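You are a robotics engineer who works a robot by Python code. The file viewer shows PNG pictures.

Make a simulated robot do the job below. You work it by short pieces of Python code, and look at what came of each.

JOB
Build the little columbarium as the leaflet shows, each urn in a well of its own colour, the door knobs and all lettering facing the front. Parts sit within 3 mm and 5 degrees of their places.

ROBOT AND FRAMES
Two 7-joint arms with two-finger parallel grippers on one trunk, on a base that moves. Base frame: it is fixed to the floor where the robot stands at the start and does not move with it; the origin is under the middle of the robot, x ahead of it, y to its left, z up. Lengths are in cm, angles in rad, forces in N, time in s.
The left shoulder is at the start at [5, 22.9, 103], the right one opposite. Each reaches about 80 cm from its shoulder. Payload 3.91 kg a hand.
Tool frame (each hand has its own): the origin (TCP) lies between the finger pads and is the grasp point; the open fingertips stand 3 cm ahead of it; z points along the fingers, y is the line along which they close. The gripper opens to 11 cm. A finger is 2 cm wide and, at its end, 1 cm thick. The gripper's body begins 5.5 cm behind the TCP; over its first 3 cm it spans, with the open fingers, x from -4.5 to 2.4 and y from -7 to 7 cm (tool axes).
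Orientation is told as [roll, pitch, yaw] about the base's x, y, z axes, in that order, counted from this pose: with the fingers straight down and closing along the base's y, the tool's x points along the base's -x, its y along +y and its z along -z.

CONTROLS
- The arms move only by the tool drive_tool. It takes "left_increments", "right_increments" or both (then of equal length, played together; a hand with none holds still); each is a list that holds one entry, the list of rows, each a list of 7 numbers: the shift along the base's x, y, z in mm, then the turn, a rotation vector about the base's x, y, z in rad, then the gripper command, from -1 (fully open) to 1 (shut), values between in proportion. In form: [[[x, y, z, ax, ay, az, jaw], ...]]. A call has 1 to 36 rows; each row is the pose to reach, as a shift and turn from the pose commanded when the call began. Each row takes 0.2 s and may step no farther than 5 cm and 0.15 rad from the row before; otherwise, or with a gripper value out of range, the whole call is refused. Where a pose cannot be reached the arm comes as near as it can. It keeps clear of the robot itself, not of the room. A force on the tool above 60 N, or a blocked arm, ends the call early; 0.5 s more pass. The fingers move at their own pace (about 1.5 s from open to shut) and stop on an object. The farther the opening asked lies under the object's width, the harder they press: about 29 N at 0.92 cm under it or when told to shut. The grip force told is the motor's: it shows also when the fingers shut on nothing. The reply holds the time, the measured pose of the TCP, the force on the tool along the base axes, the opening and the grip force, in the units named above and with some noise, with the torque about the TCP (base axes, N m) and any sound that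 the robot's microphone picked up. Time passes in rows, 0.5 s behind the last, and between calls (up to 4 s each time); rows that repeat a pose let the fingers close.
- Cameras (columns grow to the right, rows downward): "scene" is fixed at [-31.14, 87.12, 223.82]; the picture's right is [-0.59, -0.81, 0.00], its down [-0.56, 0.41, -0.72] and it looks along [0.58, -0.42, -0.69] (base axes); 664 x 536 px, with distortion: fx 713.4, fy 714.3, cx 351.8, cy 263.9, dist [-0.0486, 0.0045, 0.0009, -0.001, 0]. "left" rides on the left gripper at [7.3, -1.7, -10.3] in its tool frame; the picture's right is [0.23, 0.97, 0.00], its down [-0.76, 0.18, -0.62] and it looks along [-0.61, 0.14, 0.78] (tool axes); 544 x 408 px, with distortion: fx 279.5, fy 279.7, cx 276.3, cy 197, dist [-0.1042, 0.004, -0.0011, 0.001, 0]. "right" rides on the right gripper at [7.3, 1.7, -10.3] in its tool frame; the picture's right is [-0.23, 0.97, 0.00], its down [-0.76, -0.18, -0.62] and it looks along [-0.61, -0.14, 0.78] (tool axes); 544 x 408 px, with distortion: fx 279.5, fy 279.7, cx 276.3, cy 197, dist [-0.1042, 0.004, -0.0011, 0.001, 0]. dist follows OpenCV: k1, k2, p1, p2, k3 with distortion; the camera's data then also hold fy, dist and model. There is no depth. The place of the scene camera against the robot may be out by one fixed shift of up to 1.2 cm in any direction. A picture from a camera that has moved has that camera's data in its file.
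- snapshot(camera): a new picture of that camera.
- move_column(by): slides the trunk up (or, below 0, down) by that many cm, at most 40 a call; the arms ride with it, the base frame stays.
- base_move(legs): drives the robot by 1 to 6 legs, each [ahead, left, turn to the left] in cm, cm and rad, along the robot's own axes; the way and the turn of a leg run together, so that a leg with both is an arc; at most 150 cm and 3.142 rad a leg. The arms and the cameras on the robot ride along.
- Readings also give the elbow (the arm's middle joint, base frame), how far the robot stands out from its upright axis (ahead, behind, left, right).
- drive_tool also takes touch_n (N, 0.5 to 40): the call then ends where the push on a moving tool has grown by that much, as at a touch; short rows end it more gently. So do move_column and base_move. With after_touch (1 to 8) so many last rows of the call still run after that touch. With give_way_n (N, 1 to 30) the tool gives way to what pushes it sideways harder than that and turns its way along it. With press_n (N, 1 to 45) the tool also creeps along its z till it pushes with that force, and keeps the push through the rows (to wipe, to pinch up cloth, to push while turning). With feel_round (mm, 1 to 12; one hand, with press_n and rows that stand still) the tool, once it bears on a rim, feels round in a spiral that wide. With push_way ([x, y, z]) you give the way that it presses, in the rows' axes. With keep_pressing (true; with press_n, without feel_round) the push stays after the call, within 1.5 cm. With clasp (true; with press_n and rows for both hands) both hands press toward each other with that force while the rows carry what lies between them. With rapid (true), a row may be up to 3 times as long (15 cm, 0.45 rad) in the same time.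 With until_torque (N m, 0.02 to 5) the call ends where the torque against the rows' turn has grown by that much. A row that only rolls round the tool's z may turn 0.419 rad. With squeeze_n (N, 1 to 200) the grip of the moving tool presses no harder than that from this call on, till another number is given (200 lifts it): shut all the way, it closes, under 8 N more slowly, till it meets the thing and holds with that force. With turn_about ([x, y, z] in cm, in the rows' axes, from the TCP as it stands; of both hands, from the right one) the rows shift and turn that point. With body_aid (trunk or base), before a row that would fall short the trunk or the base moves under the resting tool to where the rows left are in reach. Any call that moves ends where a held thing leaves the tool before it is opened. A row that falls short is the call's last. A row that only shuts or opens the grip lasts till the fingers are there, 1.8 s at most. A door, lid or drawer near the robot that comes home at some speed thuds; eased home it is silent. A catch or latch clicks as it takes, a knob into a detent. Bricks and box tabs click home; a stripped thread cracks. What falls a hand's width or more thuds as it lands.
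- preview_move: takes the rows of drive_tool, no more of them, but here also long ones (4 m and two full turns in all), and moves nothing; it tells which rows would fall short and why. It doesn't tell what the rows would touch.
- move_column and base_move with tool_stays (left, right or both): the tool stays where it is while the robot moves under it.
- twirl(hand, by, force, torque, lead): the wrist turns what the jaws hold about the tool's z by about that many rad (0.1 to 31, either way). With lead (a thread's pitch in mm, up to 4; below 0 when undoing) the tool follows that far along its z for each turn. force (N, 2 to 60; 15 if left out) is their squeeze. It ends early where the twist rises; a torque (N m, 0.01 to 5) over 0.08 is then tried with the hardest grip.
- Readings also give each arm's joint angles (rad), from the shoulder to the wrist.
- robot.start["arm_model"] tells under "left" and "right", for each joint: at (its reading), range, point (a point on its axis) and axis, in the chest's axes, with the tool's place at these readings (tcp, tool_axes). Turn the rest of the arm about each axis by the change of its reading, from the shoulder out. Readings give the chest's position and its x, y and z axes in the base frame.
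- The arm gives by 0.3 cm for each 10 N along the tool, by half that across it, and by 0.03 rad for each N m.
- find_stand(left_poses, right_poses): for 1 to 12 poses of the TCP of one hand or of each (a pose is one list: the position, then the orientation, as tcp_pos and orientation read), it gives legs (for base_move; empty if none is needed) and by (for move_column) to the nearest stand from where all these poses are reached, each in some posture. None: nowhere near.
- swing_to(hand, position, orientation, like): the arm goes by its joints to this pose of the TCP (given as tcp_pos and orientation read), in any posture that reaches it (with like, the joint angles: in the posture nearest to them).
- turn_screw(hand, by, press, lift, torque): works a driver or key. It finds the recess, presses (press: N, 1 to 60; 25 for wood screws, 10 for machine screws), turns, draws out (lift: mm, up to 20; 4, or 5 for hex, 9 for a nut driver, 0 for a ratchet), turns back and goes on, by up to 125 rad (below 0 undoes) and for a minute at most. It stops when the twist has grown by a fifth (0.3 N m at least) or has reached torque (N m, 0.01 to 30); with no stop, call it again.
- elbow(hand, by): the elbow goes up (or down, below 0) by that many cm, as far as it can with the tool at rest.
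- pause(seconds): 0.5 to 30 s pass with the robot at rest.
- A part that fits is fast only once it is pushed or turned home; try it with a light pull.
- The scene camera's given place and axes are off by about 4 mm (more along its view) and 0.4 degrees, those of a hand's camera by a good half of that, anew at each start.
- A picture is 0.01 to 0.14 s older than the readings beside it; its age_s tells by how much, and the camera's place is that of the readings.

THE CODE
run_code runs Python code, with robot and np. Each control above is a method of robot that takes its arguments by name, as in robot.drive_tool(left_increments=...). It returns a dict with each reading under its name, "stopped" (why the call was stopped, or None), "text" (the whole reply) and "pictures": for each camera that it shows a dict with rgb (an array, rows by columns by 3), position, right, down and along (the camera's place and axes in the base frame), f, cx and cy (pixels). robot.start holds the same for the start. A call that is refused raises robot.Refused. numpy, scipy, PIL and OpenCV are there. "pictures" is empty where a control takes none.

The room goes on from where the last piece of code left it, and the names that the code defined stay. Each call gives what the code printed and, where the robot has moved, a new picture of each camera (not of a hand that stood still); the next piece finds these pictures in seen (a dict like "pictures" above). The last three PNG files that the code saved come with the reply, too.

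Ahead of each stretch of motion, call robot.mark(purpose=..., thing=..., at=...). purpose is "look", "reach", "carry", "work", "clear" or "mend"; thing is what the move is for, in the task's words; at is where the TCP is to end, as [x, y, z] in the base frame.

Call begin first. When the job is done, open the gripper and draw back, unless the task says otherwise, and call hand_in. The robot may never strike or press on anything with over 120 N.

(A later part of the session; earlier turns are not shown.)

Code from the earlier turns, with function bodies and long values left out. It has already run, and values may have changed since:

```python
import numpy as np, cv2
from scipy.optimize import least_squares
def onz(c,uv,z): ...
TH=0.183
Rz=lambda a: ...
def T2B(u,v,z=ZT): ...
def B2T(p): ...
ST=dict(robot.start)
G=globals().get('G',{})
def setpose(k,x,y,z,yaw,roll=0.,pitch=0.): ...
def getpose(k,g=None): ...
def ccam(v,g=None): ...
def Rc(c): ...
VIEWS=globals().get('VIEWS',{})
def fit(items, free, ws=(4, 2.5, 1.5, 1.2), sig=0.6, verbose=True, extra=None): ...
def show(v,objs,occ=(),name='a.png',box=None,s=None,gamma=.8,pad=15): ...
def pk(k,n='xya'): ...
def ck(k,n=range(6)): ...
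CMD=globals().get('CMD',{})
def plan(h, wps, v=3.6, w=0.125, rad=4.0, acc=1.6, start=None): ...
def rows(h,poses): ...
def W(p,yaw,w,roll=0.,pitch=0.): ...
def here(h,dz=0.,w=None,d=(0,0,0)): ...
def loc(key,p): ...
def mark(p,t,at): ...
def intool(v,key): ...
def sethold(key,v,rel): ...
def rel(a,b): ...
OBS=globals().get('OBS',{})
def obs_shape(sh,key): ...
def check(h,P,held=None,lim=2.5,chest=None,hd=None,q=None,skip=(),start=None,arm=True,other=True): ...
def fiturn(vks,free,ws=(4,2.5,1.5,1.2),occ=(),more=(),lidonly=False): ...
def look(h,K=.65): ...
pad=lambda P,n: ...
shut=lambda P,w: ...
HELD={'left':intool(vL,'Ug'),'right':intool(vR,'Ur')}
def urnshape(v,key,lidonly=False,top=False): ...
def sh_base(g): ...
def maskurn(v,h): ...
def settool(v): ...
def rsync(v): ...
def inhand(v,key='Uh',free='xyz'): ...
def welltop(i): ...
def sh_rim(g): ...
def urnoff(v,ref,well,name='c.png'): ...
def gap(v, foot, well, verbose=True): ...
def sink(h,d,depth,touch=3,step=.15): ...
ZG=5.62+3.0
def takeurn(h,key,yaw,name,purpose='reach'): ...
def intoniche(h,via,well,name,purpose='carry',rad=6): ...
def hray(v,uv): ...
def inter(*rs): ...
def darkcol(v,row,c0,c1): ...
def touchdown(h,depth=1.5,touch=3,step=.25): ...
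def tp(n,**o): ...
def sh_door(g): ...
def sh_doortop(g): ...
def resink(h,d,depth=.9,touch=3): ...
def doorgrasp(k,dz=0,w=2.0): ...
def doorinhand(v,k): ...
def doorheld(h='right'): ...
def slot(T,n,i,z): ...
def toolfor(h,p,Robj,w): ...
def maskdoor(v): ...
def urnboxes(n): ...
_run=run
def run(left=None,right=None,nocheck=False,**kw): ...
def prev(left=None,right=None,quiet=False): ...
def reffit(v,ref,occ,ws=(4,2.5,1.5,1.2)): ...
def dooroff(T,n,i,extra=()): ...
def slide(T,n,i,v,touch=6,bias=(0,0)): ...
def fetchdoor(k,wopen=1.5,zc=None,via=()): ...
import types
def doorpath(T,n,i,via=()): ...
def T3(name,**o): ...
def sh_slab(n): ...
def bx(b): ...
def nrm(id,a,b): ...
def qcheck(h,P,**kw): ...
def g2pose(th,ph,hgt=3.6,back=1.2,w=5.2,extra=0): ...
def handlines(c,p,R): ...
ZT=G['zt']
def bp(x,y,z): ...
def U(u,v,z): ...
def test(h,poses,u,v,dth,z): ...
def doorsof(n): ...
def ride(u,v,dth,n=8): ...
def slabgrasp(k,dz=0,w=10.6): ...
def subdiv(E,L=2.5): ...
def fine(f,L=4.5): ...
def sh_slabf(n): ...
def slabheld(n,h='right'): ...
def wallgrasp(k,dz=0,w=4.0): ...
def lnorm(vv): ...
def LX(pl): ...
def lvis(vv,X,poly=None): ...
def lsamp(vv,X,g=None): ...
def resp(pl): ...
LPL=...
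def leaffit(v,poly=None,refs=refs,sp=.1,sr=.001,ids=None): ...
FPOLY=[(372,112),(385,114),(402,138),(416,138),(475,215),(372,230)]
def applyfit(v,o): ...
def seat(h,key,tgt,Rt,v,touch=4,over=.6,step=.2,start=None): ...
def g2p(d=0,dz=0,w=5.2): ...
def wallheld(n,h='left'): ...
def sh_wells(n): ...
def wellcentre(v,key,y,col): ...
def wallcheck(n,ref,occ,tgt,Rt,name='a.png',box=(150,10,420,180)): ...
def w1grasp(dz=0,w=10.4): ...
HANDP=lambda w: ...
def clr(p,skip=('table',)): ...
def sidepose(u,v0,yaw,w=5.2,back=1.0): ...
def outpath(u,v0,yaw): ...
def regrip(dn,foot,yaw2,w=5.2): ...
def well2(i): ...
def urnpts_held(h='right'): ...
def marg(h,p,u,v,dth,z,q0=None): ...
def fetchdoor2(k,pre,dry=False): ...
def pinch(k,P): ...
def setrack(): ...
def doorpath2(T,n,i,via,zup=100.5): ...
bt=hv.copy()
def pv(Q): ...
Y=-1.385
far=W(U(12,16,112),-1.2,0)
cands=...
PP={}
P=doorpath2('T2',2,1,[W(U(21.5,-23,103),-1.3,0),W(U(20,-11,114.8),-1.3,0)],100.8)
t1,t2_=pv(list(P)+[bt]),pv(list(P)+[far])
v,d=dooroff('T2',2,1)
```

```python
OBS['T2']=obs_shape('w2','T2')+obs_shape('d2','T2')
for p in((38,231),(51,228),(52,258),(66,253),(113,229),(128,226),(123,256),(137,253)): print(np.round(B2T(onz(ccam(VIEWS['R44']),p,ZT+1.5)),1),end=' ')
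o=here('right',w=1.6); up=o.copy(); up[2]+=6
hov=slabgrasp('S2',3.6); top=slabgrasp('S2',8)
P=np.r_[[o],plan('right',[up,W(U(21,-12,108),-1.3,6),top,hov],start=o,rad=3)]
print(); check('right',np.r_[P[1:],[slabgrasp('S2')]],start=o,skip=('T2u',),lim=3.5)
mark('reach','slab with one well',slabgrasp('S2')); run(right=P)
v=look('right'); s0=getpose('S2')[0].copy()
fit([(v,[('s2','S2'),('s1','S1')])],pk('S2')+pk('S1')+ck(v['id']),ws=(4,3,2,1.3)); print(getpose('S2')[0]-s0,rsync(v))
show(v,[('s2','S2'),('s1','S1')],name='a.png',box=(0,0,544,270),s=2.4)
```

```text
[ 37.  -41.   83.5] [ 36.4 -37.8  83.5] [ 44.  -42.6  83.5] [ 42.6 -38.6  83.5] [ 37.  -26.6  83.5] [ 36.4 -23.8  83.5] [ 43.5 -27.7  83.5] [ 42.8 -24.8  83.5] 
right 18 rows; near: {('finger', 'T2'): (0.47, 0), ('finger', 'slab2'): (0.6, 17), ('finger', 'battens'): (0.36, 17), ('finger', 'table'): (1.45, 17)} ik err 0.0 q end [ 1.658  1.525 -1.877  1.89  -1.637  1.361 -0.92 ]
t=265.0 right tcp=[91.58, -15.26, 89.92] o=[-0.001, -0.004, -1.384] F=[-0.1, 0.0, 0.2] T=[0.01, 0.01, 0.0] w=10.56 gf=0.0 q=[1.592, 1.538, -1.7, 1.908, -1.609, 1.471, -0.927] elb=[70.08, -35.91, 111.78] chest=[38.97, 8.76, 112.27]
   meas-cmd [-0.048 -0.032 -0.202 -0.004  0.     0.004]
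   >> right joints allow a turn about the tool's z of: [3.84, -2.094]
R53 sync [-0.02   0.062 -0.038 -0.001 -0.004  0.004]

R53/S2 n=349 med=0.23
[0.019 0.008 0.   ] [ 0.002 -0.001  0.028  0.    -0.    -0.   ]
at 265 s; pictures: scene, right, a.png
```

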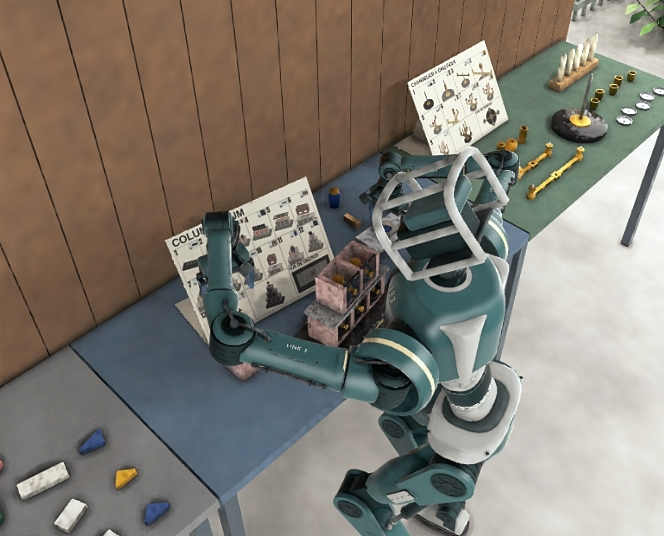

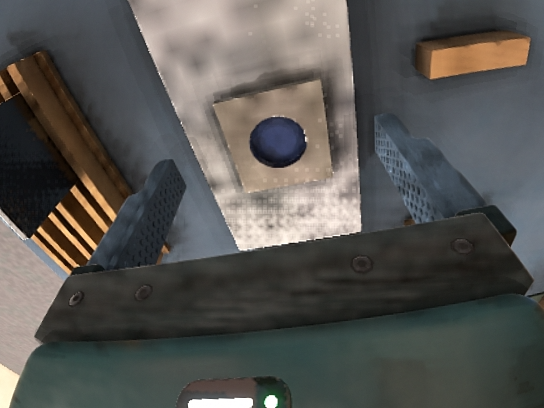

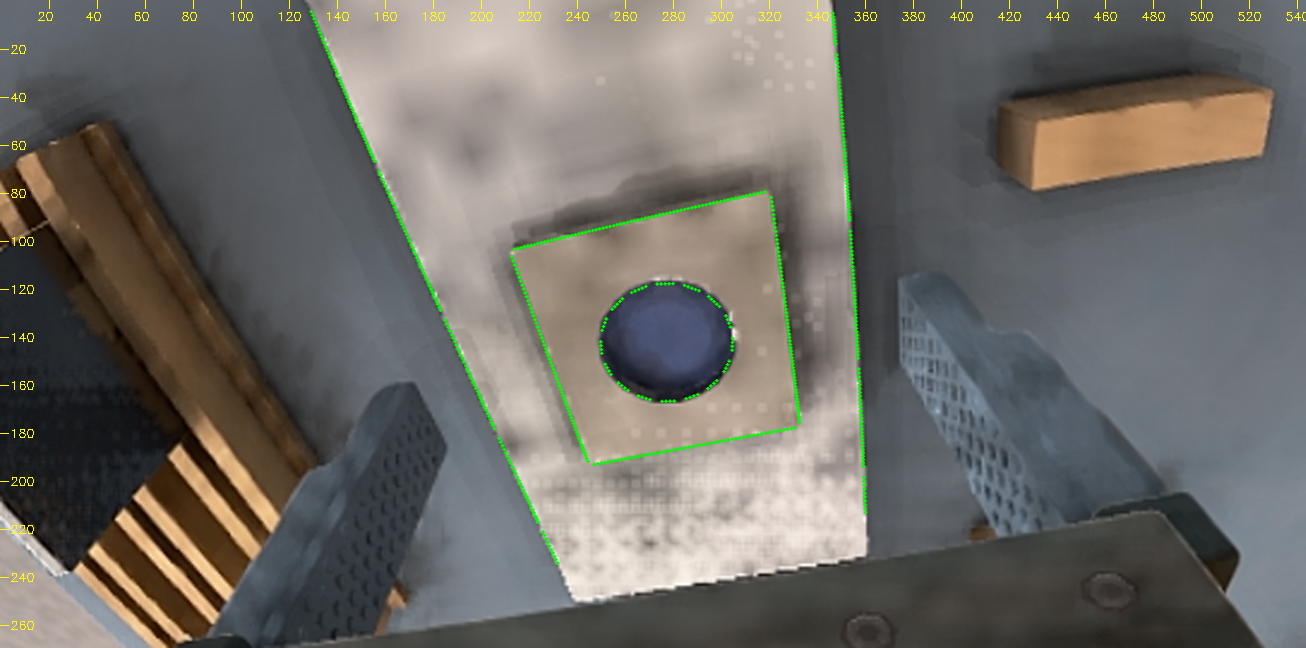

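```python
OBS['battens']=[(T2B(40.9,v0,G['zt']),Rz(TH),np.array([-3.6,-1.1,0]),np.array([3.6,1.1,2.6])) for v0 in(-26.2,-40.8)]
g=slabgrasp('S2',0,10.5); P=plan('right',[slabgrasp('S2',2.4,10.5),g],v=1.6,rad=1)
mark('reach','slab with one well',g); run(right=shut(P,0),squeeze_n=200)
v=look('right'); setpose('Sh',*getpose('S2')[0],G['S2.a'])
fit([(v,[('s2','Sh')])],pk('Sh','xyza'),ws=(4,3,2,1.3)); HELD['right']=intool(v,'Sh'); print(HELD['right'][0],rel('Sh','S2'))
show(v,[('s2','Sh')],name='a.png',box=(0,0,544,270),s=2.4)
RT2=getpose('T2')[1]; tS2=loc('T2',(.244-.06,0,G['wh']))
hov=toolfor('right',tS2+np.array([0,0,1.5]),RT2,0); top=hov.copy(); top[2]+=2.4
P1=plan('right',[here('right',dz=7,w=0),W(U(23,-20,top[2]),-1.32,0),top],rad=4,v=3.2); P2=plan('right',[hov],start=P1[-1],v=1.6); PR=np.r_[P1,P2]
check('right',PR,held=slabheld(2),skip=('slab2',),lim=3.5)
PL=plan('left',[w1grasp(8.5),w1grasp(4.6)],rad=3,v=1.6); check('left',PL,lim=4)
print(len(PR),len(PL),prev(left=pad(PL,len(PR)),right=PR,quiet=True)['text'][:200])
```

```text
t=267.1 right tcp=[91.61, -15.4, 86.47] o=[-0.001, 0.007, -1.383] F=[0.9, -0.2, 0.1] T=[0.04, 0.01, -0.02] w=9.37 gf=29.4 q=[1.52, 1.524, -1.74, 1.881, -1.634, 1.36, -0.935] elb=[70.12, -35.63, 111.75] chest=[38.97, 8.76, 112.27]
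   meas-cmd [-0.037 -0.18  -0.052  0.007  0.002  0.005]
   >> right joints allow a turn about the tool's z of: [3.84, -1.92]
R54 sync [ 0.001 -0.053  0.038 -0.001  0.006  0.004]
Sh.x=91.911(0.006) Sh.y=-15.181(0.009) Sh.z=84.729(0.011) Sh.a=0.182(0.001)
R54/Sh n=340 med=0.24
[0.029 0.278 1.832] (array([-0.029, -0.01 , -0.008]), array([ 0.   ,  0.   , -0.001]))
right 21 rows; near: {('finger', 'table'): (1.82, 0), ('held', 'table'): (2.19, 0), ('held', 'roof'): (1.5, 0), ('held', 'T2'): (0.7, 20), ('finger', 'T2'): (0.33, 20), ('finger', 'T2u'): (2.27, 20), ('held', 'T2u'): (2.5, 20)} ik err 0.0 q end [ 1.914  0.666 -1.449  2.178 -1.155  1.677  0.079]
left 10 rows; near: {('finger', 'w1'): (1.34, 9)} ik err 0.0 q end [ 1.671  0.624 -1.66   1.719 -1.495  1.529 -2.347]
21 10 every row is in reach
at 267 s; pictures: scene, right, a.png
```

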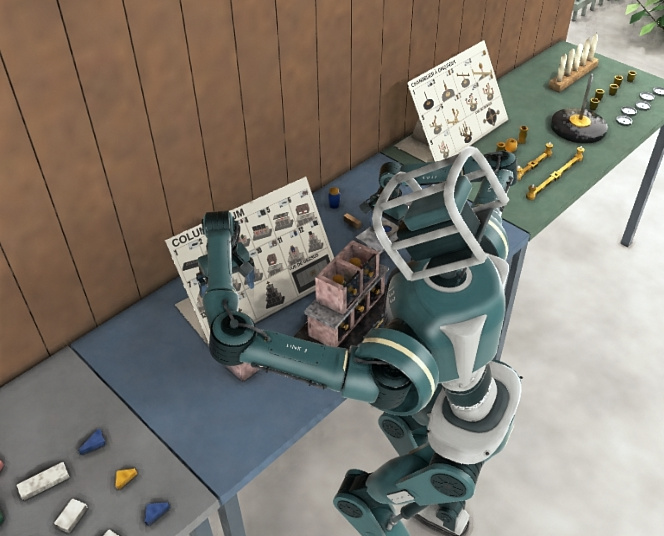

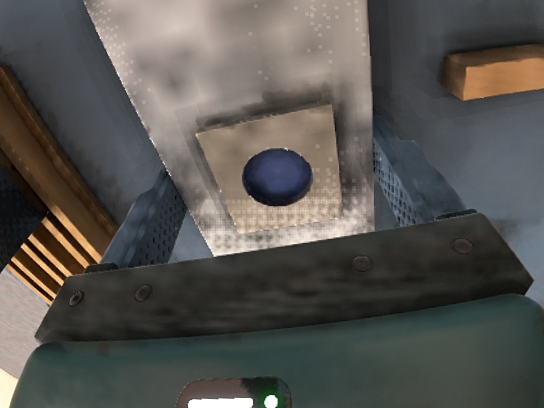

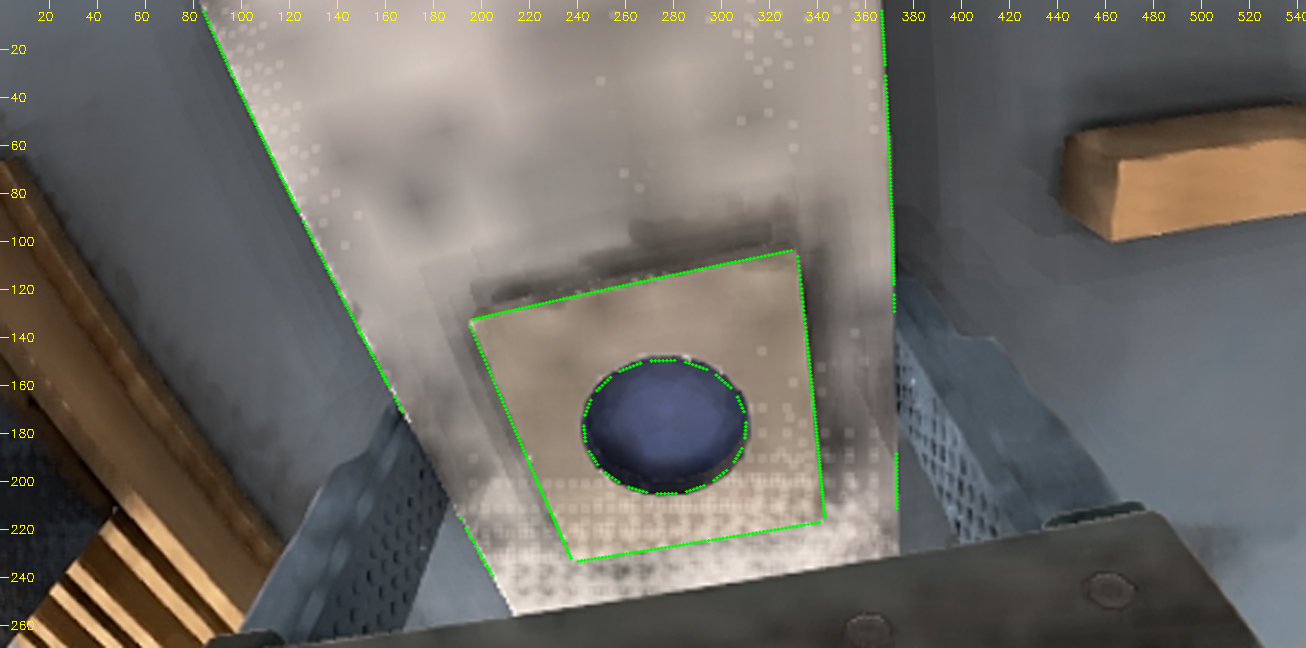

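```python
mark('carry','slab with one well',hov); run(left=pad(PL,len(PR)),right=PR); OBS.pop('slab2')
aa,bb=np.meshgrid(np.arange(.8,20,.12),np.arange(.8,22,.12)); LA=np.c_[aa.ravel(),bb.ravel()]
refs=refs2=[VIEWS[k] for k in('R48','R49','R51','R52')]
for it in range(2):
    VM=[lvis(x,LX(LPL)) for x in refs]; s=least_squares(resp,LPL,loss='soft_l1',f_scale=.05,x_scale=[.1,.01,.01]); LPL=s.x; print(LPL,np.std(s.fun),[m.sum() for m in VM])
def slabcheck(n,tgt,Rt,key,refs):
    v=look('right'); o=leaffit(v,FPOLY,refs=refs); applyfit(v,o); sethold('Sh',v,HELD['right']); fit([(v,[(f's{n}','Sh')])],pk('Sh','xya'),ws=(3,2,1.3),verbose=False)
    print('in hand',intool(v,'Sh')[0]); print('slab - target',(getpose('Sh')[0]-tgt)@Rt,rel('Sh',key)[1]); return v
v=slabcheck(2,tS2,RT2,'T2',refs2)
S=look('scene'); show(S,[('s2','Sh'),('w2','T2'),('s3','P1')],name='a.png',box=(290,220,400,340),s=9)
```

```text
t=271.6 left tcp=[74.81, 42.19, 94.63] o=[0.003, 0.006, 0.163] F=[0.2, 0.2, 0.4] T=[0.03, 0.01, 0.01] w=10.37 gf=0.0 q=[1.665, 0.627, -1.646, 1.716, -1.497, 1.546, -2.354] elb=[49.51, 57.86, 114.42] chest=[38.94, 8.8, 112.06]
   meas-cmd [ 0.068  0.203  0.025  0.002  0.006 -0.005]
t=271.6 right tcp=[71.87, 13.06, 106.04] o=[0.0, 0.004, -1.207] F=[-0.2, 0.1, -5.5] T=[0.01, 0.01, 0.01] w=9.37 gf=29.4 q=[1.897, 0.663, -1.429, 2.18, -1.162, 1.695, 0.086] elb=[83.09, -14.57, 120.48] chest=[38.94, 8.8, 112.06]
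   meas-cmd [ 0.052 -0.155 -0.26  -0.002 -0.002 -0.002]
   >> left joints allow a turn about the tool's z of: [0.524, -5.411]
   >> right joints allow a turn about the tool's z of: [3.665, -3.142]
[-0.175 -0.005 -0.039] 0.14104619492551454 [np.int64(14123), np.int64(9381), np.int64(22206), np.int64(13537)]
[-0.175 -0.005 -0.039] 0.1409699013425422 [np.int64(14147), np.int64(9398), np.int64(22245), np.int64(13556)]
R55 sync [ 0.011 -0.026 -0.047  0.001 -0.003 -0.003]
R48 10755 [-0.079  0.073  0.085] [-0.001  0.    -0.   ] rms 0.02916836887831773
R49 6786 [-0.038 -0.029  0.17 ] [-0.    -0.001 -0.   ] rms 0.13287527112321204
R51 14631 [-0.091 -0.002  0.087] [0.001 0.    0.   ] rms 0.04945679935531
R52 9865 [-0.048 -0.026  0.183] [ 0.001 -0.001  0.   ] rms 0.10673189205395167
rsync [-0.052 -0.084 -0.107  0.    -0.001 -0.001]
in hand [0.049 0.288 1.832]
slab - target [-0.064 -0.078  1.346] [-0.004 -0.001 -0.004]
at 272 s; pictures: scene, right, left, a.png
```

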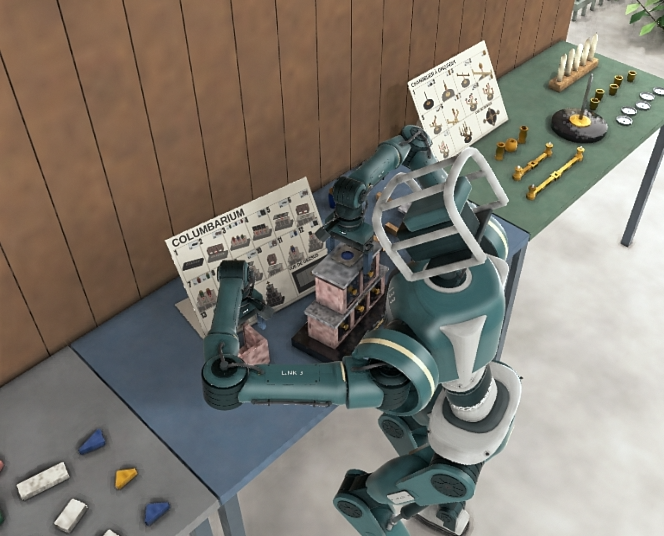

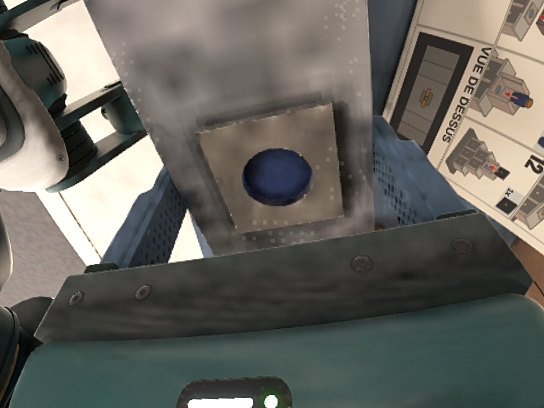

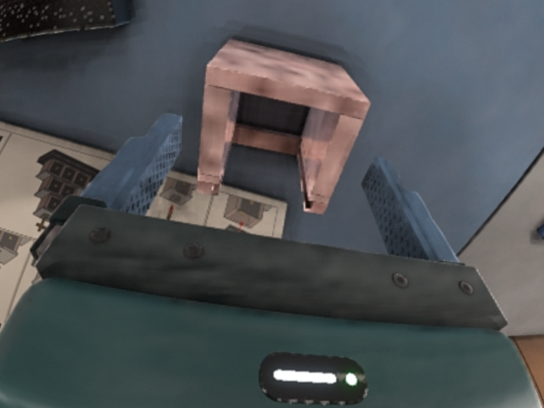

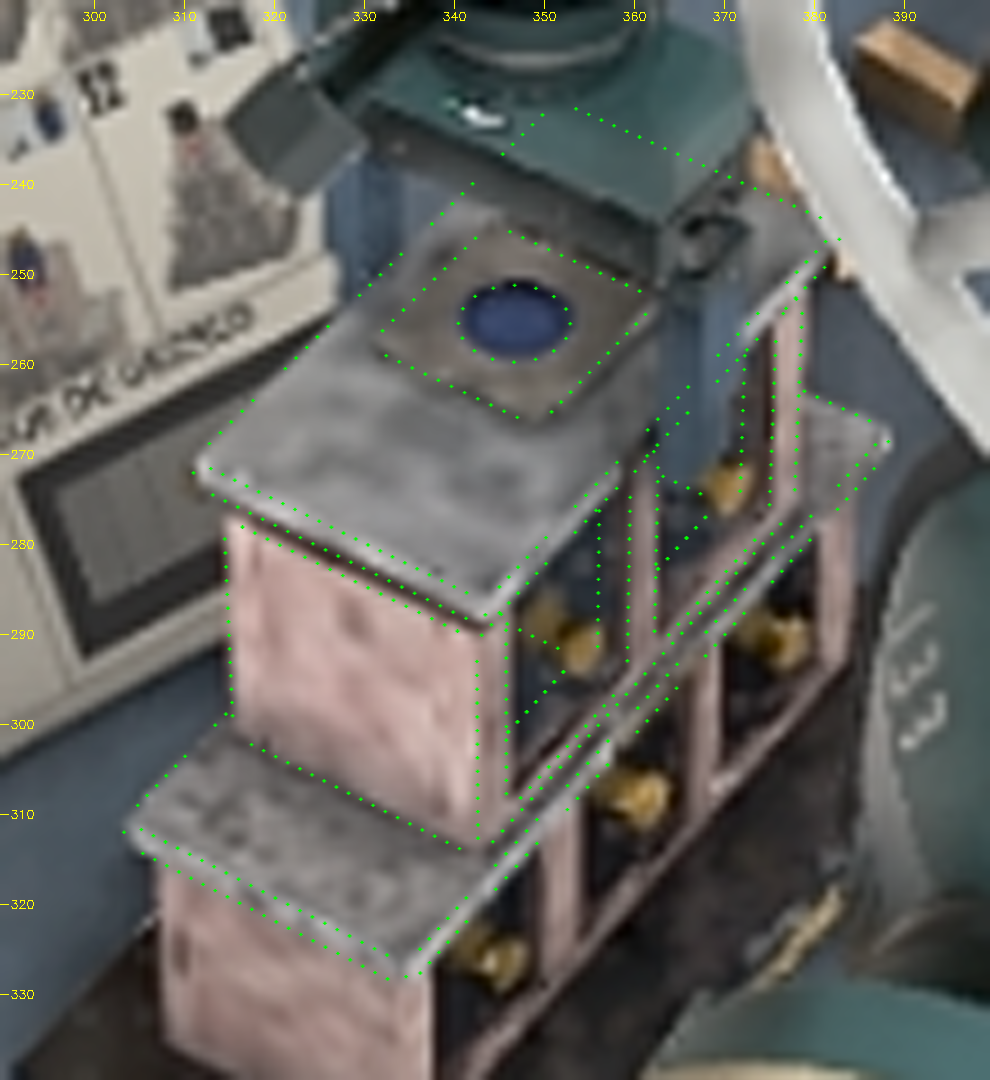

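```python
_lvis=lvis
def lvis(vv,X,poly=None): return _lvis(vv,X,poly if poly is not None else vv.get('poly'))
VIEWS['R49']['poly']=[(200,0),(452,0),(435,225),(200,225)]; VIEWS['R52']['poly']=[(200,0),(450,0),(450,40),(432,225),(200,225)]
for it in range(2):
    VM=[lvis(x,LX(LPL)) for x in refs]; s=least_squares(resp,LPL,loss='soft_l1',f_scale=.05,x_scale=[.1,.01,.01]); LPL=s.x; print(LPL,np.std(s.fun),[m.sum() for m in VM])
o=leaffit(v,FPOLY,refs=refs2); applyfit(v,o); sethold('Sh',v,HELD['right']); fit([(v,[('s2','Sh')])],pk('Sh','xya'),ws=(3,2,1.3),verbose=False)
print('slab - target',(getpose('Sh')[0]-tS2)@RT2,rel('Sh','T2')[1])
```

```text
[-0.364 -0.     0.005] 0.06444662128050091 [np.int64(14147), np.int64(7124), np.int64(22245), np.int64(10876)]
[-0.371 -0.     0.006] 0.06427323702320215 [np.int64(14042), np.int64(6966), np.int64(22154), np.int64(10711)]
R48 10695 [0.01  0.004 0.015] [0. 0. 0.] rms 0.028196033249150605
R49 5601 [-0.006  0.011 -0.04 ] [ 0. -0.  0.] rms 0.04244298518016401
R51 14435 [-0.041  0.    -0.028] [-0.  0.  0.] rms 0.04893936392598405
R52 8265 [-0.04   0.053 -0.068] [ 0. -0.  0.] rms 0.021559168183473015
rsync [-0.026  0.007  0.03  -0.    -0.     0.   ]
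slab - target [-0.086 -0.062  1.376] [-0.004 -0.001 -0.003]
at 272 s; pictures: none, as the robot has not moved
```

```python
mark('carry','slab with one well',CMD['right'][:3]-np.array([0,0,1.4]))
z=seat('right','Sh',tS2,RT2,v,touch=7,step=.15,over=.6,start=1.1)
v=slabcheck(2,tS2,RT2,'T2',refs2)
S=look('scene'); show(S,[('s2','Sh'),('w2','T2'),('s3','P1')],name='a.png',box=(290,220,400,340),s=9)
```

```text
t=274.1 right tcp=[71.99, 13.26, 105.15] o=[0.0, 0.005, -1.207] F=[-0.1, 0.1, -5.3] T=[0.0, -0.01, 0.03] w=9.37 gf=28.9 q=[1.888, 0.667, -1.456, 2.189, -1.185, 1.67, 0.08] elb=[83.06, -14.53, 119.9] chest=[38.86, 8.86, 112.01]
   meas-cmd [ 0.175  0.067  0.9   -0.001 -0.002 -0.002]
STOPPED: stopped in row 10 (right hand): the force on the tool changed by as much as was asked; the commanded pose now lies on the row's line, as far along as the tool got
   >> right joints allow a turn about the tool's z of: [3.665, -3.142]
   >> stopped in row 10 (right hand): the force on the tool changed by as much as was asked; the commanded pose now lies on the row's line, as far along as the tool got
now above the seat by 0.49
R56 sync [ 0.058  0.097 -0.039  0.002 -0.002 -0.002]
R48 9826 [-0.027 -0.067  0.179] [0. 0. 0.] rms 0.03294654937319103
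R49 5344 [-0.048 -0.051  0.108] [-0.  0.  0.] rms 0.036360364420861574
R51 13646 [-0.08  -0.072  0.137] [-0.  0.  0.] rms 0.052959991051351026
R52 8269 [-0.085 -0.01   0.079] [0.    0.    0.001] rms 0.019074293629577112
rsync [-0.03  -0.031 -0.139 -0.    -0.     0.001]
in hand [0.047 0.288 1.832]
slab - target [0.052 0.047 0.309] [-0.002 -0.002 -0.001]
at 274 s; pictures: scene, right, a.png
```

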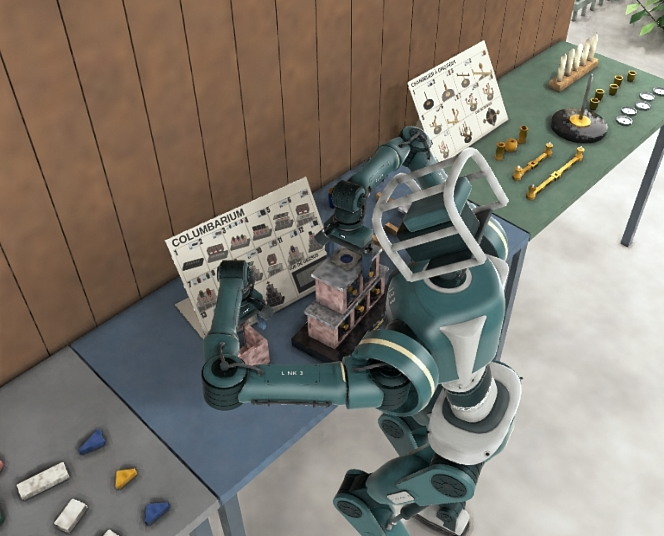

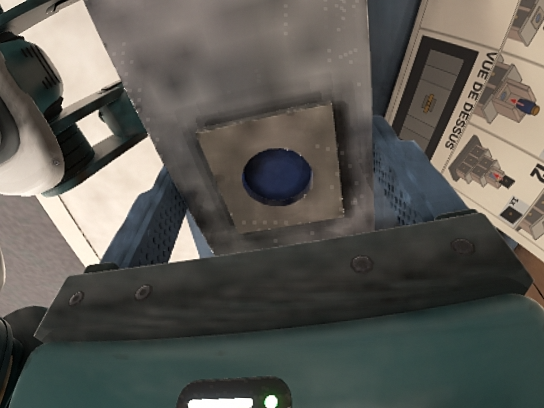

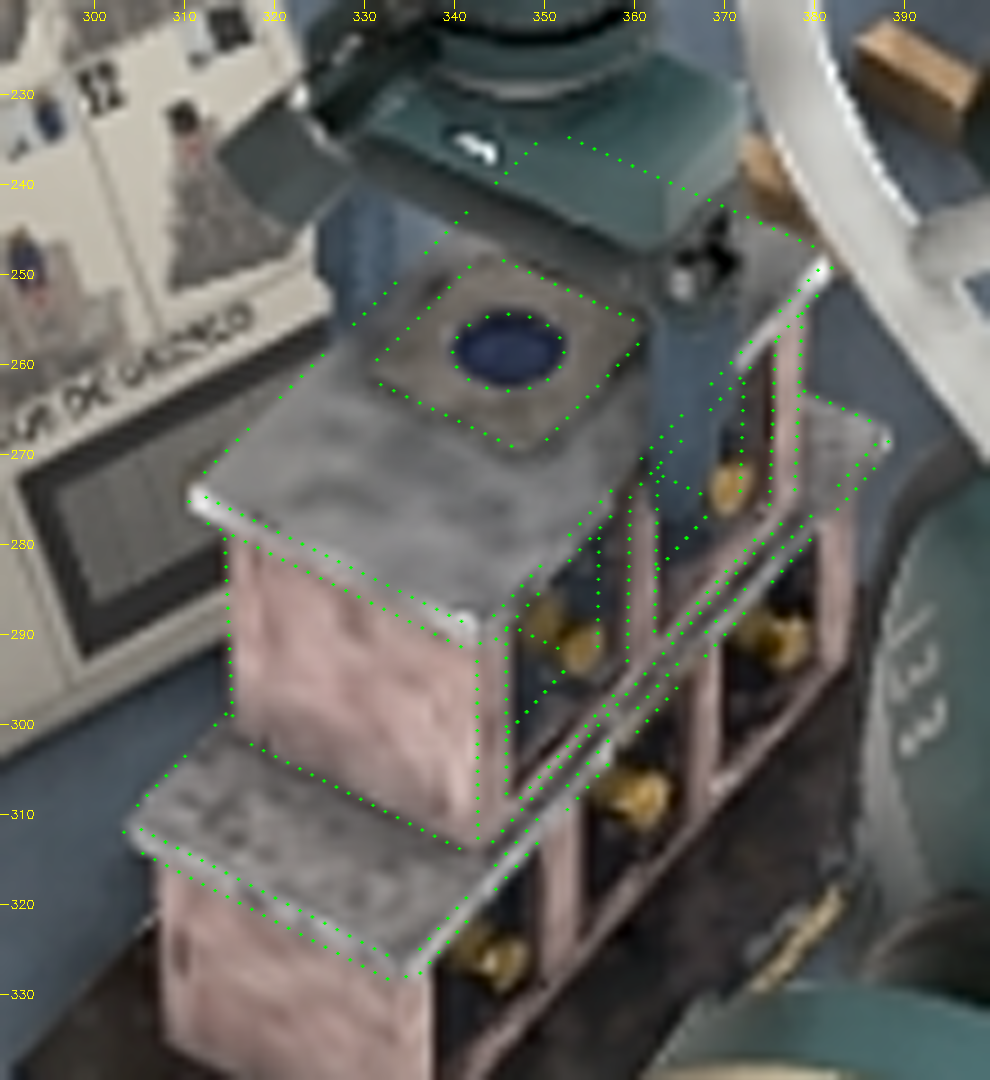

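```python
def nudge(h,sh,depth=.9,touch=8):
    c0=CMD[h].copy(); z0=ST[h+'_tcp_pos'][2]
    r=run(**{h:[here(h,dz=.04,d=sh)]+[here(h,dz=-d,d=sh) for d in np.arange(.05,depth+.01,.12)]},touch_n=touch); dz=ST[h+'_tcp_pos'][2]-z0; print('down',round(-dz,2))
    if r['stopped']: CMD[h]=c0+np.r_[sh[:2],dz,0,0,0]
mark('carry','slab with one well',CMD['right'][:3]-np.array([0,0,.3]))
nudge('right',RT2@np.array([-.085,-.04,0]))
v=slabcheck(2,tS2,RT2,'T2',refs2)
S=look('scene'); show(S,[('s2','Sh'),('w2','T2'),('s3','P1')],name='a.png',box=(290,220,400,340),s=9)
```

```text
t=276.3 right tcp=[71.86, 13.04, 104.76] o=[0.0, 0.005, -1.207] F=[0.7, 0.0, -5.3] T=[0.02, -0.02, -0.02] w=9.37 gf=28.8 q=[1.881, 0.668, -1.457, 2.197, -1.192, 1.665, 0.086] elb=[83.26, -14.65, 120.19] chest=[38.86, 8.86, 112.01]
   meas-cmd [ 0.083 -0.152  0.542  0.     0.001 -0.001]
STOPPED: stopped in row 9 (right hand): the force on the tool changed by as much as was asked; the commanded pose now lies on the row's line, as far along as the tool got
   >> right joints allow a turn about the tool's z of: [3.665, -3.142]
   >> stopped in row 9 (right hand): the force on the tool changed by as much as was asked; the commanded pose now lies on the row's line, as far along as the tool got
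down 0.39
R57 sync [ 0.039  0.033  0.091 -0.002  0.002 -0.001]
R48 9518 [0.047 0.022 0.079] [ 0. -0. -0.] rms 0.0339490651050057
R49 5427 [0.031 0.029 0.014] [ 0. -0.  0.] rms 0.033907795950133435
R51 13212 [-0.     0.011  0.039] [ 0. -0. -0.] rms 0.05497576401976652
R52 8351 [-0.006  0.07  -0.015] [ 0. -0.  0.] rms 0.019435737946268697
rsync [-0.002 -0.045 -0.002 -0.001  0.001  0.   ]
in hand [0.048 0.289 1.832]
slab - target [-0.008 -0.014  0.007] [ 0.     0.001 -0.002]
at 276 s; pictures: scene, right, a.png
```

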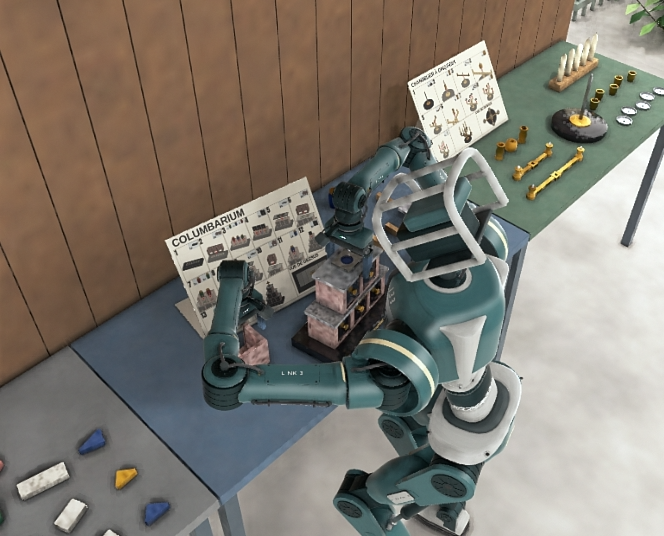

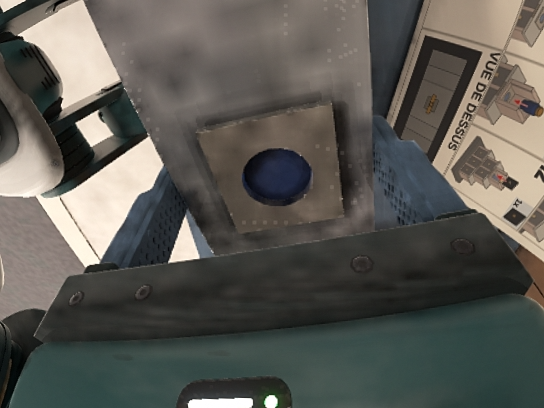

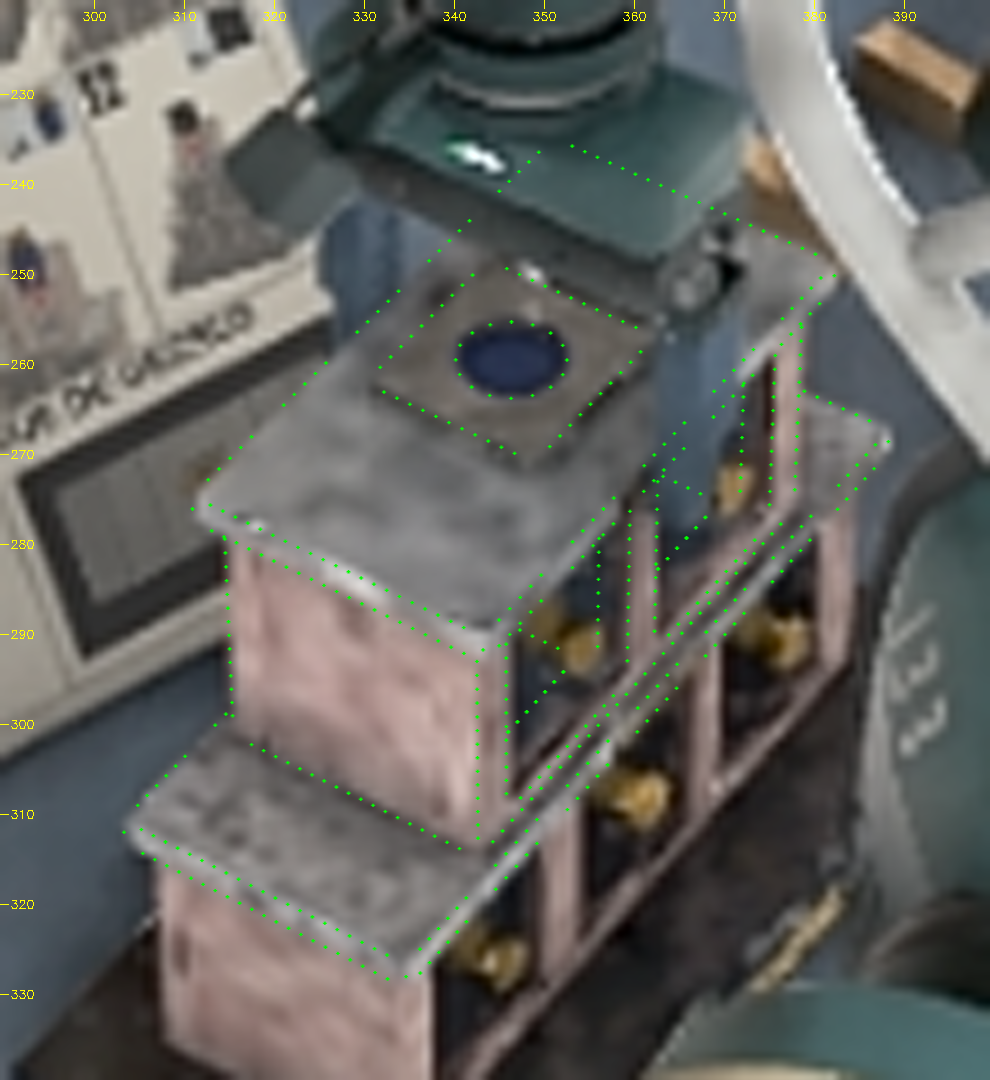

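```python
setpose('P2',*getpose('Sh')[0][:2],tS2[2],G['Sh.a']); OBS['P2']=obs_shape('s2','P2')
vl=look('left'); w0=getpose('W1')[0].copy(); a0=G['W1.a']
fit([(vl,[('w1','W1'),('base','B')])],pk('W1')+ck(vl['id']),ws=(4,3,2,1.3)); print(getpose('W1')[0]-w0,G['W1.a']-a0,rsync(vl)); OBS['w1']=obs_shape('w1','W1')
show(vl,[('w1','W1'),('base','B')],name='a.png',box=(100,0,450,240),s=3.4)
o=here('right',w=10.4); up=o.copy(); up[2]+=6.3
fb=getpose('Ub2')[0]; YB=-.15; hv=W(fb+np.array([0,0,ZG+1.8]),YB,4.6); tp_=hv.copy(); tp_[2]+=4
PR=np.r_[[o],plan('right',[up,W(U(28,-16,110),-.8,7),tp_,hv],start=o,rad=3)]; gq=hv.copy(); gq[2]-=2
check('right',np.r_[PR[1:],[gq]],start=o,lim=4,skip=('T2u',))
g=w1grasp(0,10.2); PL=np.r_[[here('left')],shut(plan('left',[w1grasp(3,10.2),g],v=1.6,rad=1),0)]; check('left',PL[:-1],lim=3)
print(len(PR),len(PL),prev(left=pad(PL,len(PR)+1),right=np.r_[PR,[gq]],quiet=True)['text'][:300])
```

```text
L40 sync [-0.014  0.048  0.133  0.003  0.005 -0.006]
W1.x=75.416(0.065) W1.y=42.078(0.076) W1.a=3.306(0.002)
L40/W1 n=507 med=0.23 | L40/B n=2 med=0.04
[ 0.053 -0.015  0.   ] -0.0037595976791706676 [ 0.006 -0.004  0.069 -0.    -0.    -0.001]
right 20 rows; near: {('finger', 'T2'): (1.09, 0), ('finger', 'P2'): (0.48, 1), ('finger', 'blueR'): (0.22, 19), ('body', 'wall'): (3.91, 17)} ik err 0.0 q end [ 1.505  0.724 -1.504  0.457 -1.614  1.537 -2.796]
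left 6 rows; near: {('finger', 'w1'): (0.7, 3)} ik err 0.0 q end [ 1.589  0.615 -1.689  1.709 -1.571  1.462 -2.346]
20 7 every row is in reach
at 276 s; pictures: scene, a.png
```

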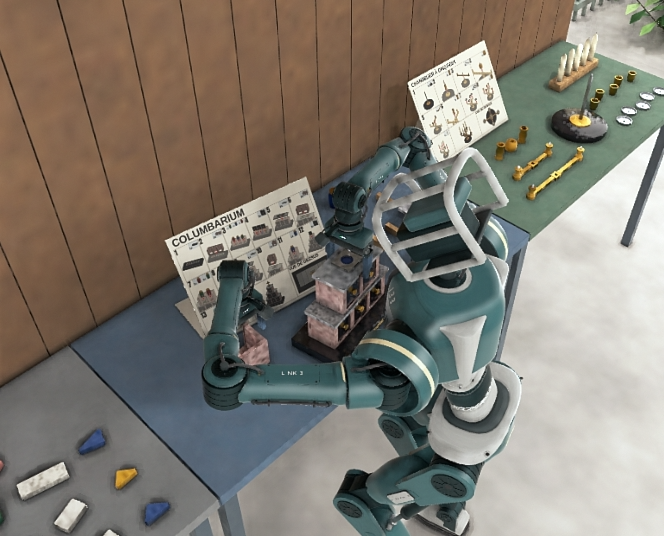

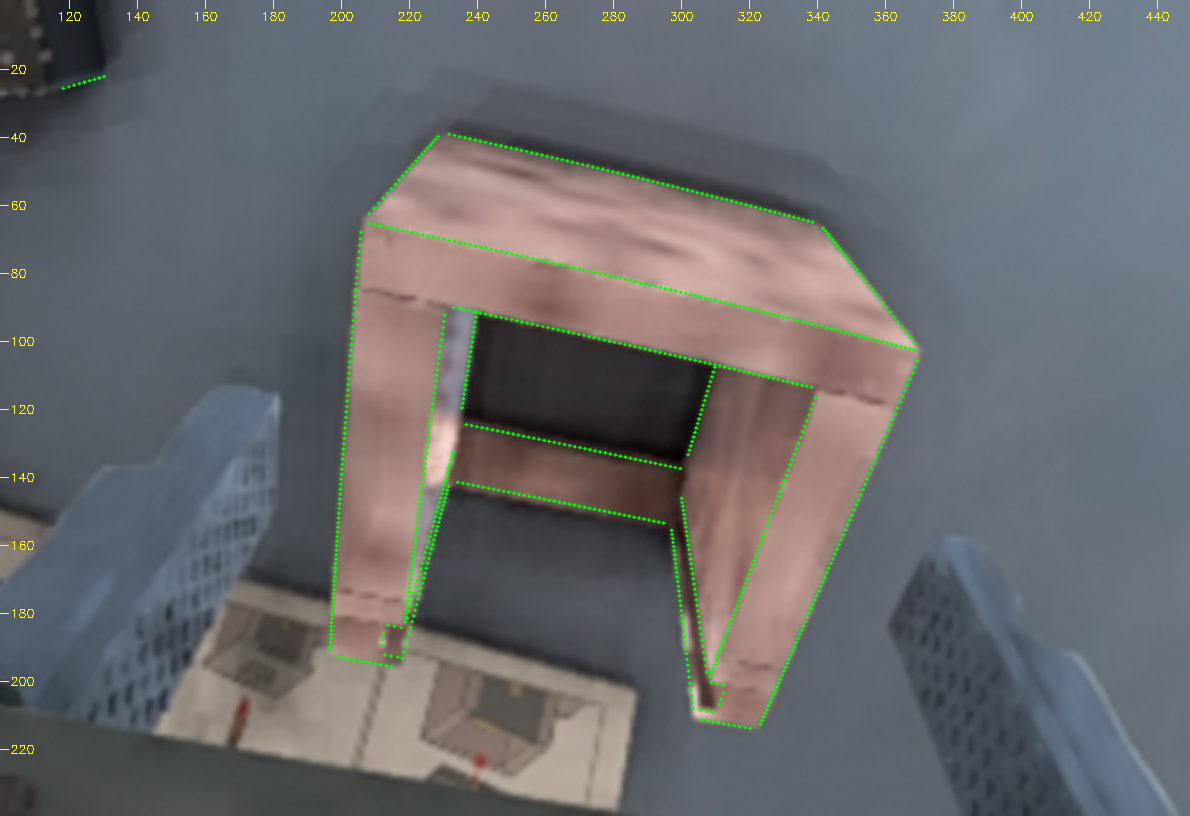

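```python
mark('reach','blue urn and one-niche wall',hv); run(left=pad(PL,len(PR)),right=PR,squeeze_n=200)
VR=look('right'); fiturn([(VR,'Ub2')],pk('Ub2','xy')); print(getpose('Ub2')[0]-fb)
vl=look('left'); setpose('Wh',*getpose('W1')[0],G['W1.a']); fit([(vl,[('w1','Wh')])],pk('Wh','xya'),ws=(4,3,2,1.3)); HELD['left']=intool(vl,'Wh'); print(HELD['left'][0],rel('Wh','W1'))
show(vl,[('w1','Wh')],name='b.png',box=(60,0,544,270),s=2.4)
RP2=getpose('P2')[1]; tW1=loc('P2',(-.244,0,G['st']))
hov=toolfor('left',tW1+np.array([0,0,1.3]),RP2,0); hov[5]=hov[5]%(2*np.pi); top=hov.copy(); top[2]+=1.8; print(hov)
up=here('left',dz=5,w=0); mid=W(U(20,22,top[2]-2),1.6,0)
P1=plan('left',[up,mid,top],rad=4,v=3.2,w=.135); P2=plan('left',[hov],start=P1[-1],v=1.6); PL=np.r_[P1,P2]
check('left',PL,held=wallheld(1),skip=('w1',),lim=4); print(len(PL),prev(left=PL,quiet=True)['text'][:300])
```

```text
t=281.0 left tcp=[74.84, 42.03, 89.78] o=[-0.003, 0.001, 0.165] F=[1.1, -0.5, 0.0] T=[0.05, 0.03, -0.02] w=8.8 gf=29.3 q=[1.581, 0.625, -1.686, 1.712, -1.576, 1.461, -2.351] elb=[49.36, 58.21, 112.09] chest=[38.85, 8.86, 112.04]
   meas-cmd [ 0.045  0.055 -0.225 -0.003  0.     0.   ]
t=281.0 right tcp=[113.84, -11.59, 92.2] o=[0.004, 0.003, -0.147] F=[0.1, 0.2, 0.0] T=[-0.01, 0.02, 0.01] w=4.68 gf=0.0 q=[1.548, 0.719, -1.534, 0.456, -1.593, 1.564, -2.798] elb=[83.71, -15.8, 111.55] chest=[38.85, 8.86, 112.04]
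   meas-cmd [ 0.054  0.013 -0.224  0.004  0.002  0.003]
   >> left joints allow a turn about the tool's z of: [0.524, -5.236]
   >> right joints allow a turn about the tool's z of: [5.76, -0.175]
R58 sync [-0.056 -0.027 -0.025  0.004  0.002  0.002]
Ub2.x=113.767(0.014) Ub2.y=-11.590(0.013)
R58/Ub2 n=94 med=0.16
[-0.018  0.013  0.   ]
L41 sync [-0.063 -0.015 -0.019 -0.003  0.    -0.   ]
Wh.x=75.408(0.005) Wh.y=42.063(0.006) Wh.a=3.307(0.002)
L41/Wh n=424 med=0.25
[-0.685  0.02   7.981] (array([0.01 , 0.013, 0.   ]), array([0.   , 0.   , 0.001]))
[ 72.473  13.483 113.219  -0.003   0.      3.5     0.   ]
left 31 rows; near: {('held', 'table'): (0.26, 0), ('held', 'P2'): (0.8, 30), ('held', 'T2'): (2.27, 30)} ik err 0.0 q end [ 2.392 -0.08  -1.766  1.475 -0.724  1.455  1.311]
31 left hand would fall short: row 26, 27, 28, 29, 30, 31 (row 26: joint 6, 7 at its end (1 is at the shoulder); short by 0.4 cm and 1.85 rad; another posture of the arm reaches the last pose; with body_aid the robot looks for a place from which the rows are in reach)
at 281 s; pictures: scene, right, left, b.png
```

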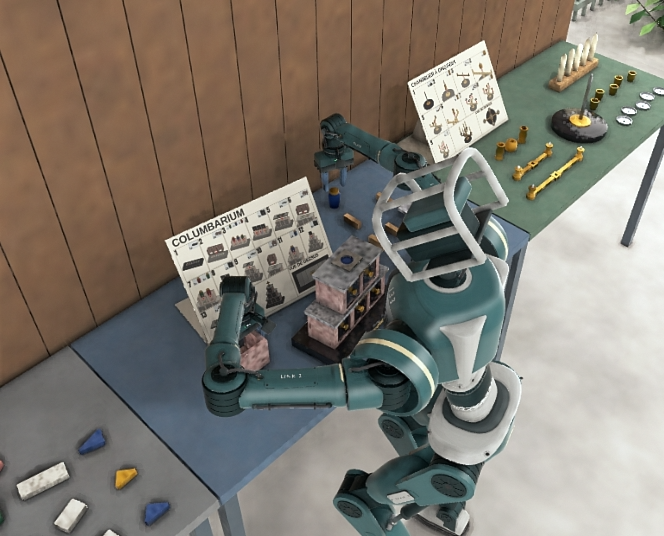

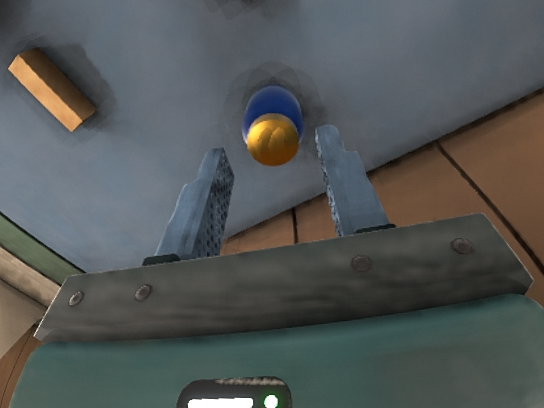

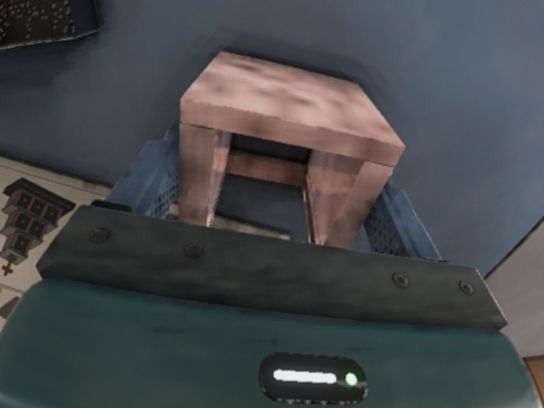

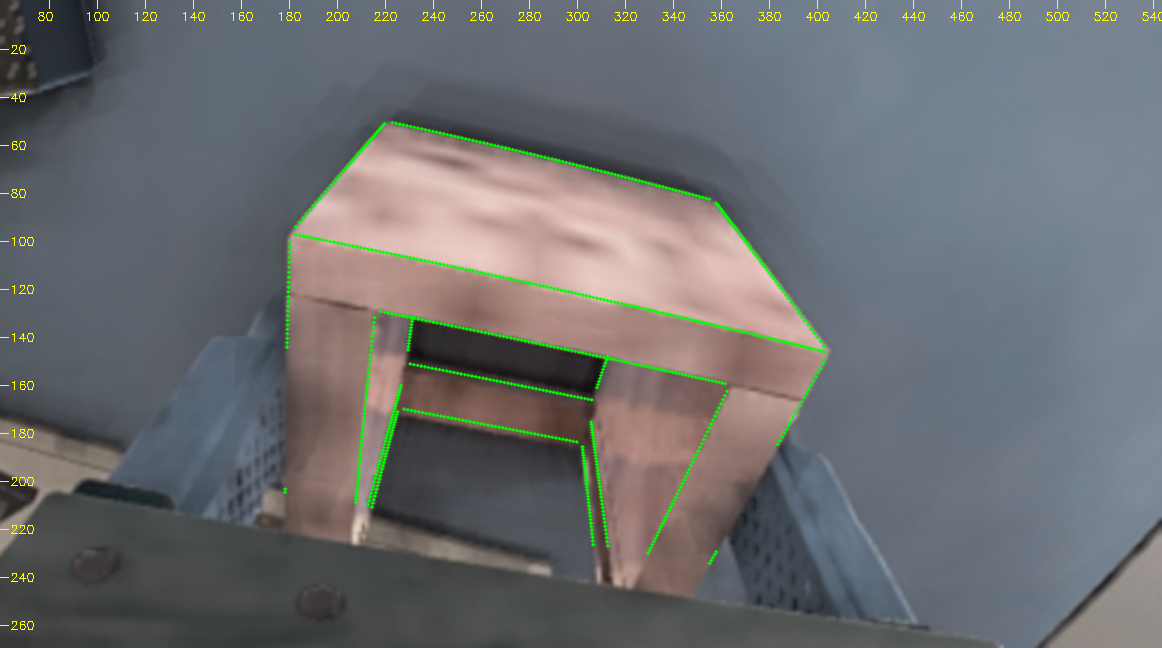

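```python
if '_rows' not in globals(): _rows=rows
def rows(h,poses):
    R_=_rows(h,poses); A=R_[0] if np.ndim(R_)==3 else R_; prevv=None
    for r_ in A:
        rv=np.array(r_[3:6],float); n=np.linalg.norm(rv)
        if prevv is not None and n>2 and rv@prevv<0: rv=rv*(1-2*np.pi/n); r_[3:6]=[float(x) for x in rv]
        prevv=rv
    return R_
print(np.round(np.array(rows('left',PL)).reshape(-1,7)[22:,3:6],2))
print(len(PL),prev(left=PL,quiet=True)['text'][:300])
```

```text
[[ 0.    0.    2.78]
 [-0.    0.    2.91]
 [-0.    0.    3.04]
 [-0.    0.    3.18]
 [-0.    0.    3.29]
 [ 0.    0.    3.34]
 [ 0.    0.    3.34]
 [ 0.    0.    3.34]
 [ 0.    0.    3.34]]
31 every row is in reach
at 281 s; pictures: scene
```

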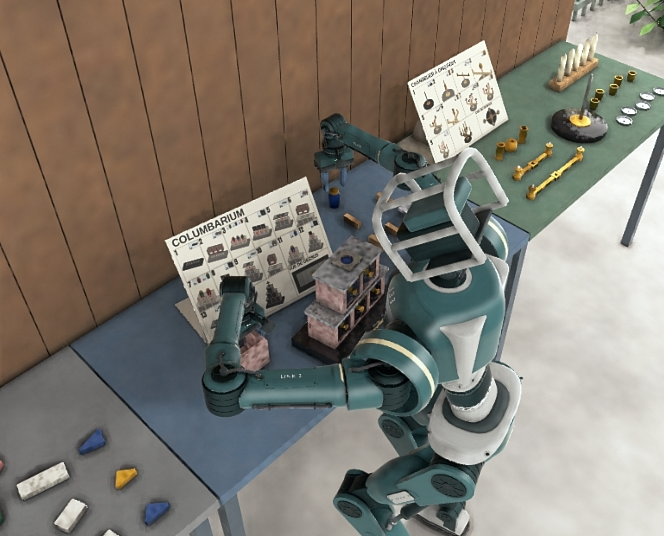

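```python
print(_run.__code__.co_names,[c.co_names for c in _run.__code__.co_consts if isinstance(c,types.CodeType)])
assert 'rows' in _run.__code__.co_names or any('rows' in c.co_names for c in _run.__code__.co_consts if isinstance(c,types.CodeType))
mark('carry','one-niche wall',hov); run(left=PL); OBS.pop('w1'); print(CMD['left'])
H0=HELD['left']
vl=wallcheck(1,[('s2','P2'),('s3','P1'),('base','B')],[('w2','T2'),('w3','T1'),('d3','T1'),('d2','T2')],tW1,RP2,name='b.png',box=(160,30,430,230))
show(vl,[('w1','Wh'),('s2','P2'),('s3','P1'),('base','B')],[('w2','T2'),('w3','T1')],name='a.png',box=(0,0,544,270),s=2.4)
```

```text
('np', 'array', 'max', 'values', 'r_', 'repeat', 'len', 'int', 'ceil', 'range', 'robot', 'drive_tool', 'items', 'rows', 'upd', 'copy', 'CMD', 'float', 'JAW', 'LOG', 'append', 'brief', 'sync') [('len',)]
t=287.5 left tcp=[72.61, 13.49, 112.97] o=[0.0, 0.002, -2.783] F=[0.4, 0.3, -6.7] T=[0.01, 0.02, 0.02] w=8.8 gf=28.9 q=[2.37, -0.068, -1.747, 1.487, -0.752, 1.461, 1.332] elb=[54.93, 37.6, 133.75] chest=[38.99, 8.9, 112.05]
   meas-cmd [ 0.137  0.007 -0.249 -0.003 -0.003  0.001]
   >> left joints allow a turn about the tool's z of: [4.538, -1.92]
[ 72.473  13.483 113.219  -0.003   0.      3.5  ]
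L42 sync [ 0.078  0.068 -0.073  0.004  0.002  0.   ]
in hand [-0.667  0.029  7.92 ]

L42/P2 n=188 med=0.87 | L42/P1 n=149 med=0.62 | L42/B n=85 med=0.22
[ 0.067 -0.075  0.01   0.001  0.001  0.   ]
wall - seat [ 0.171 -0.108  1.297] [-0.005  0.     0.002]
at 288 s; pictures: scene, left, b.png, a.png
```

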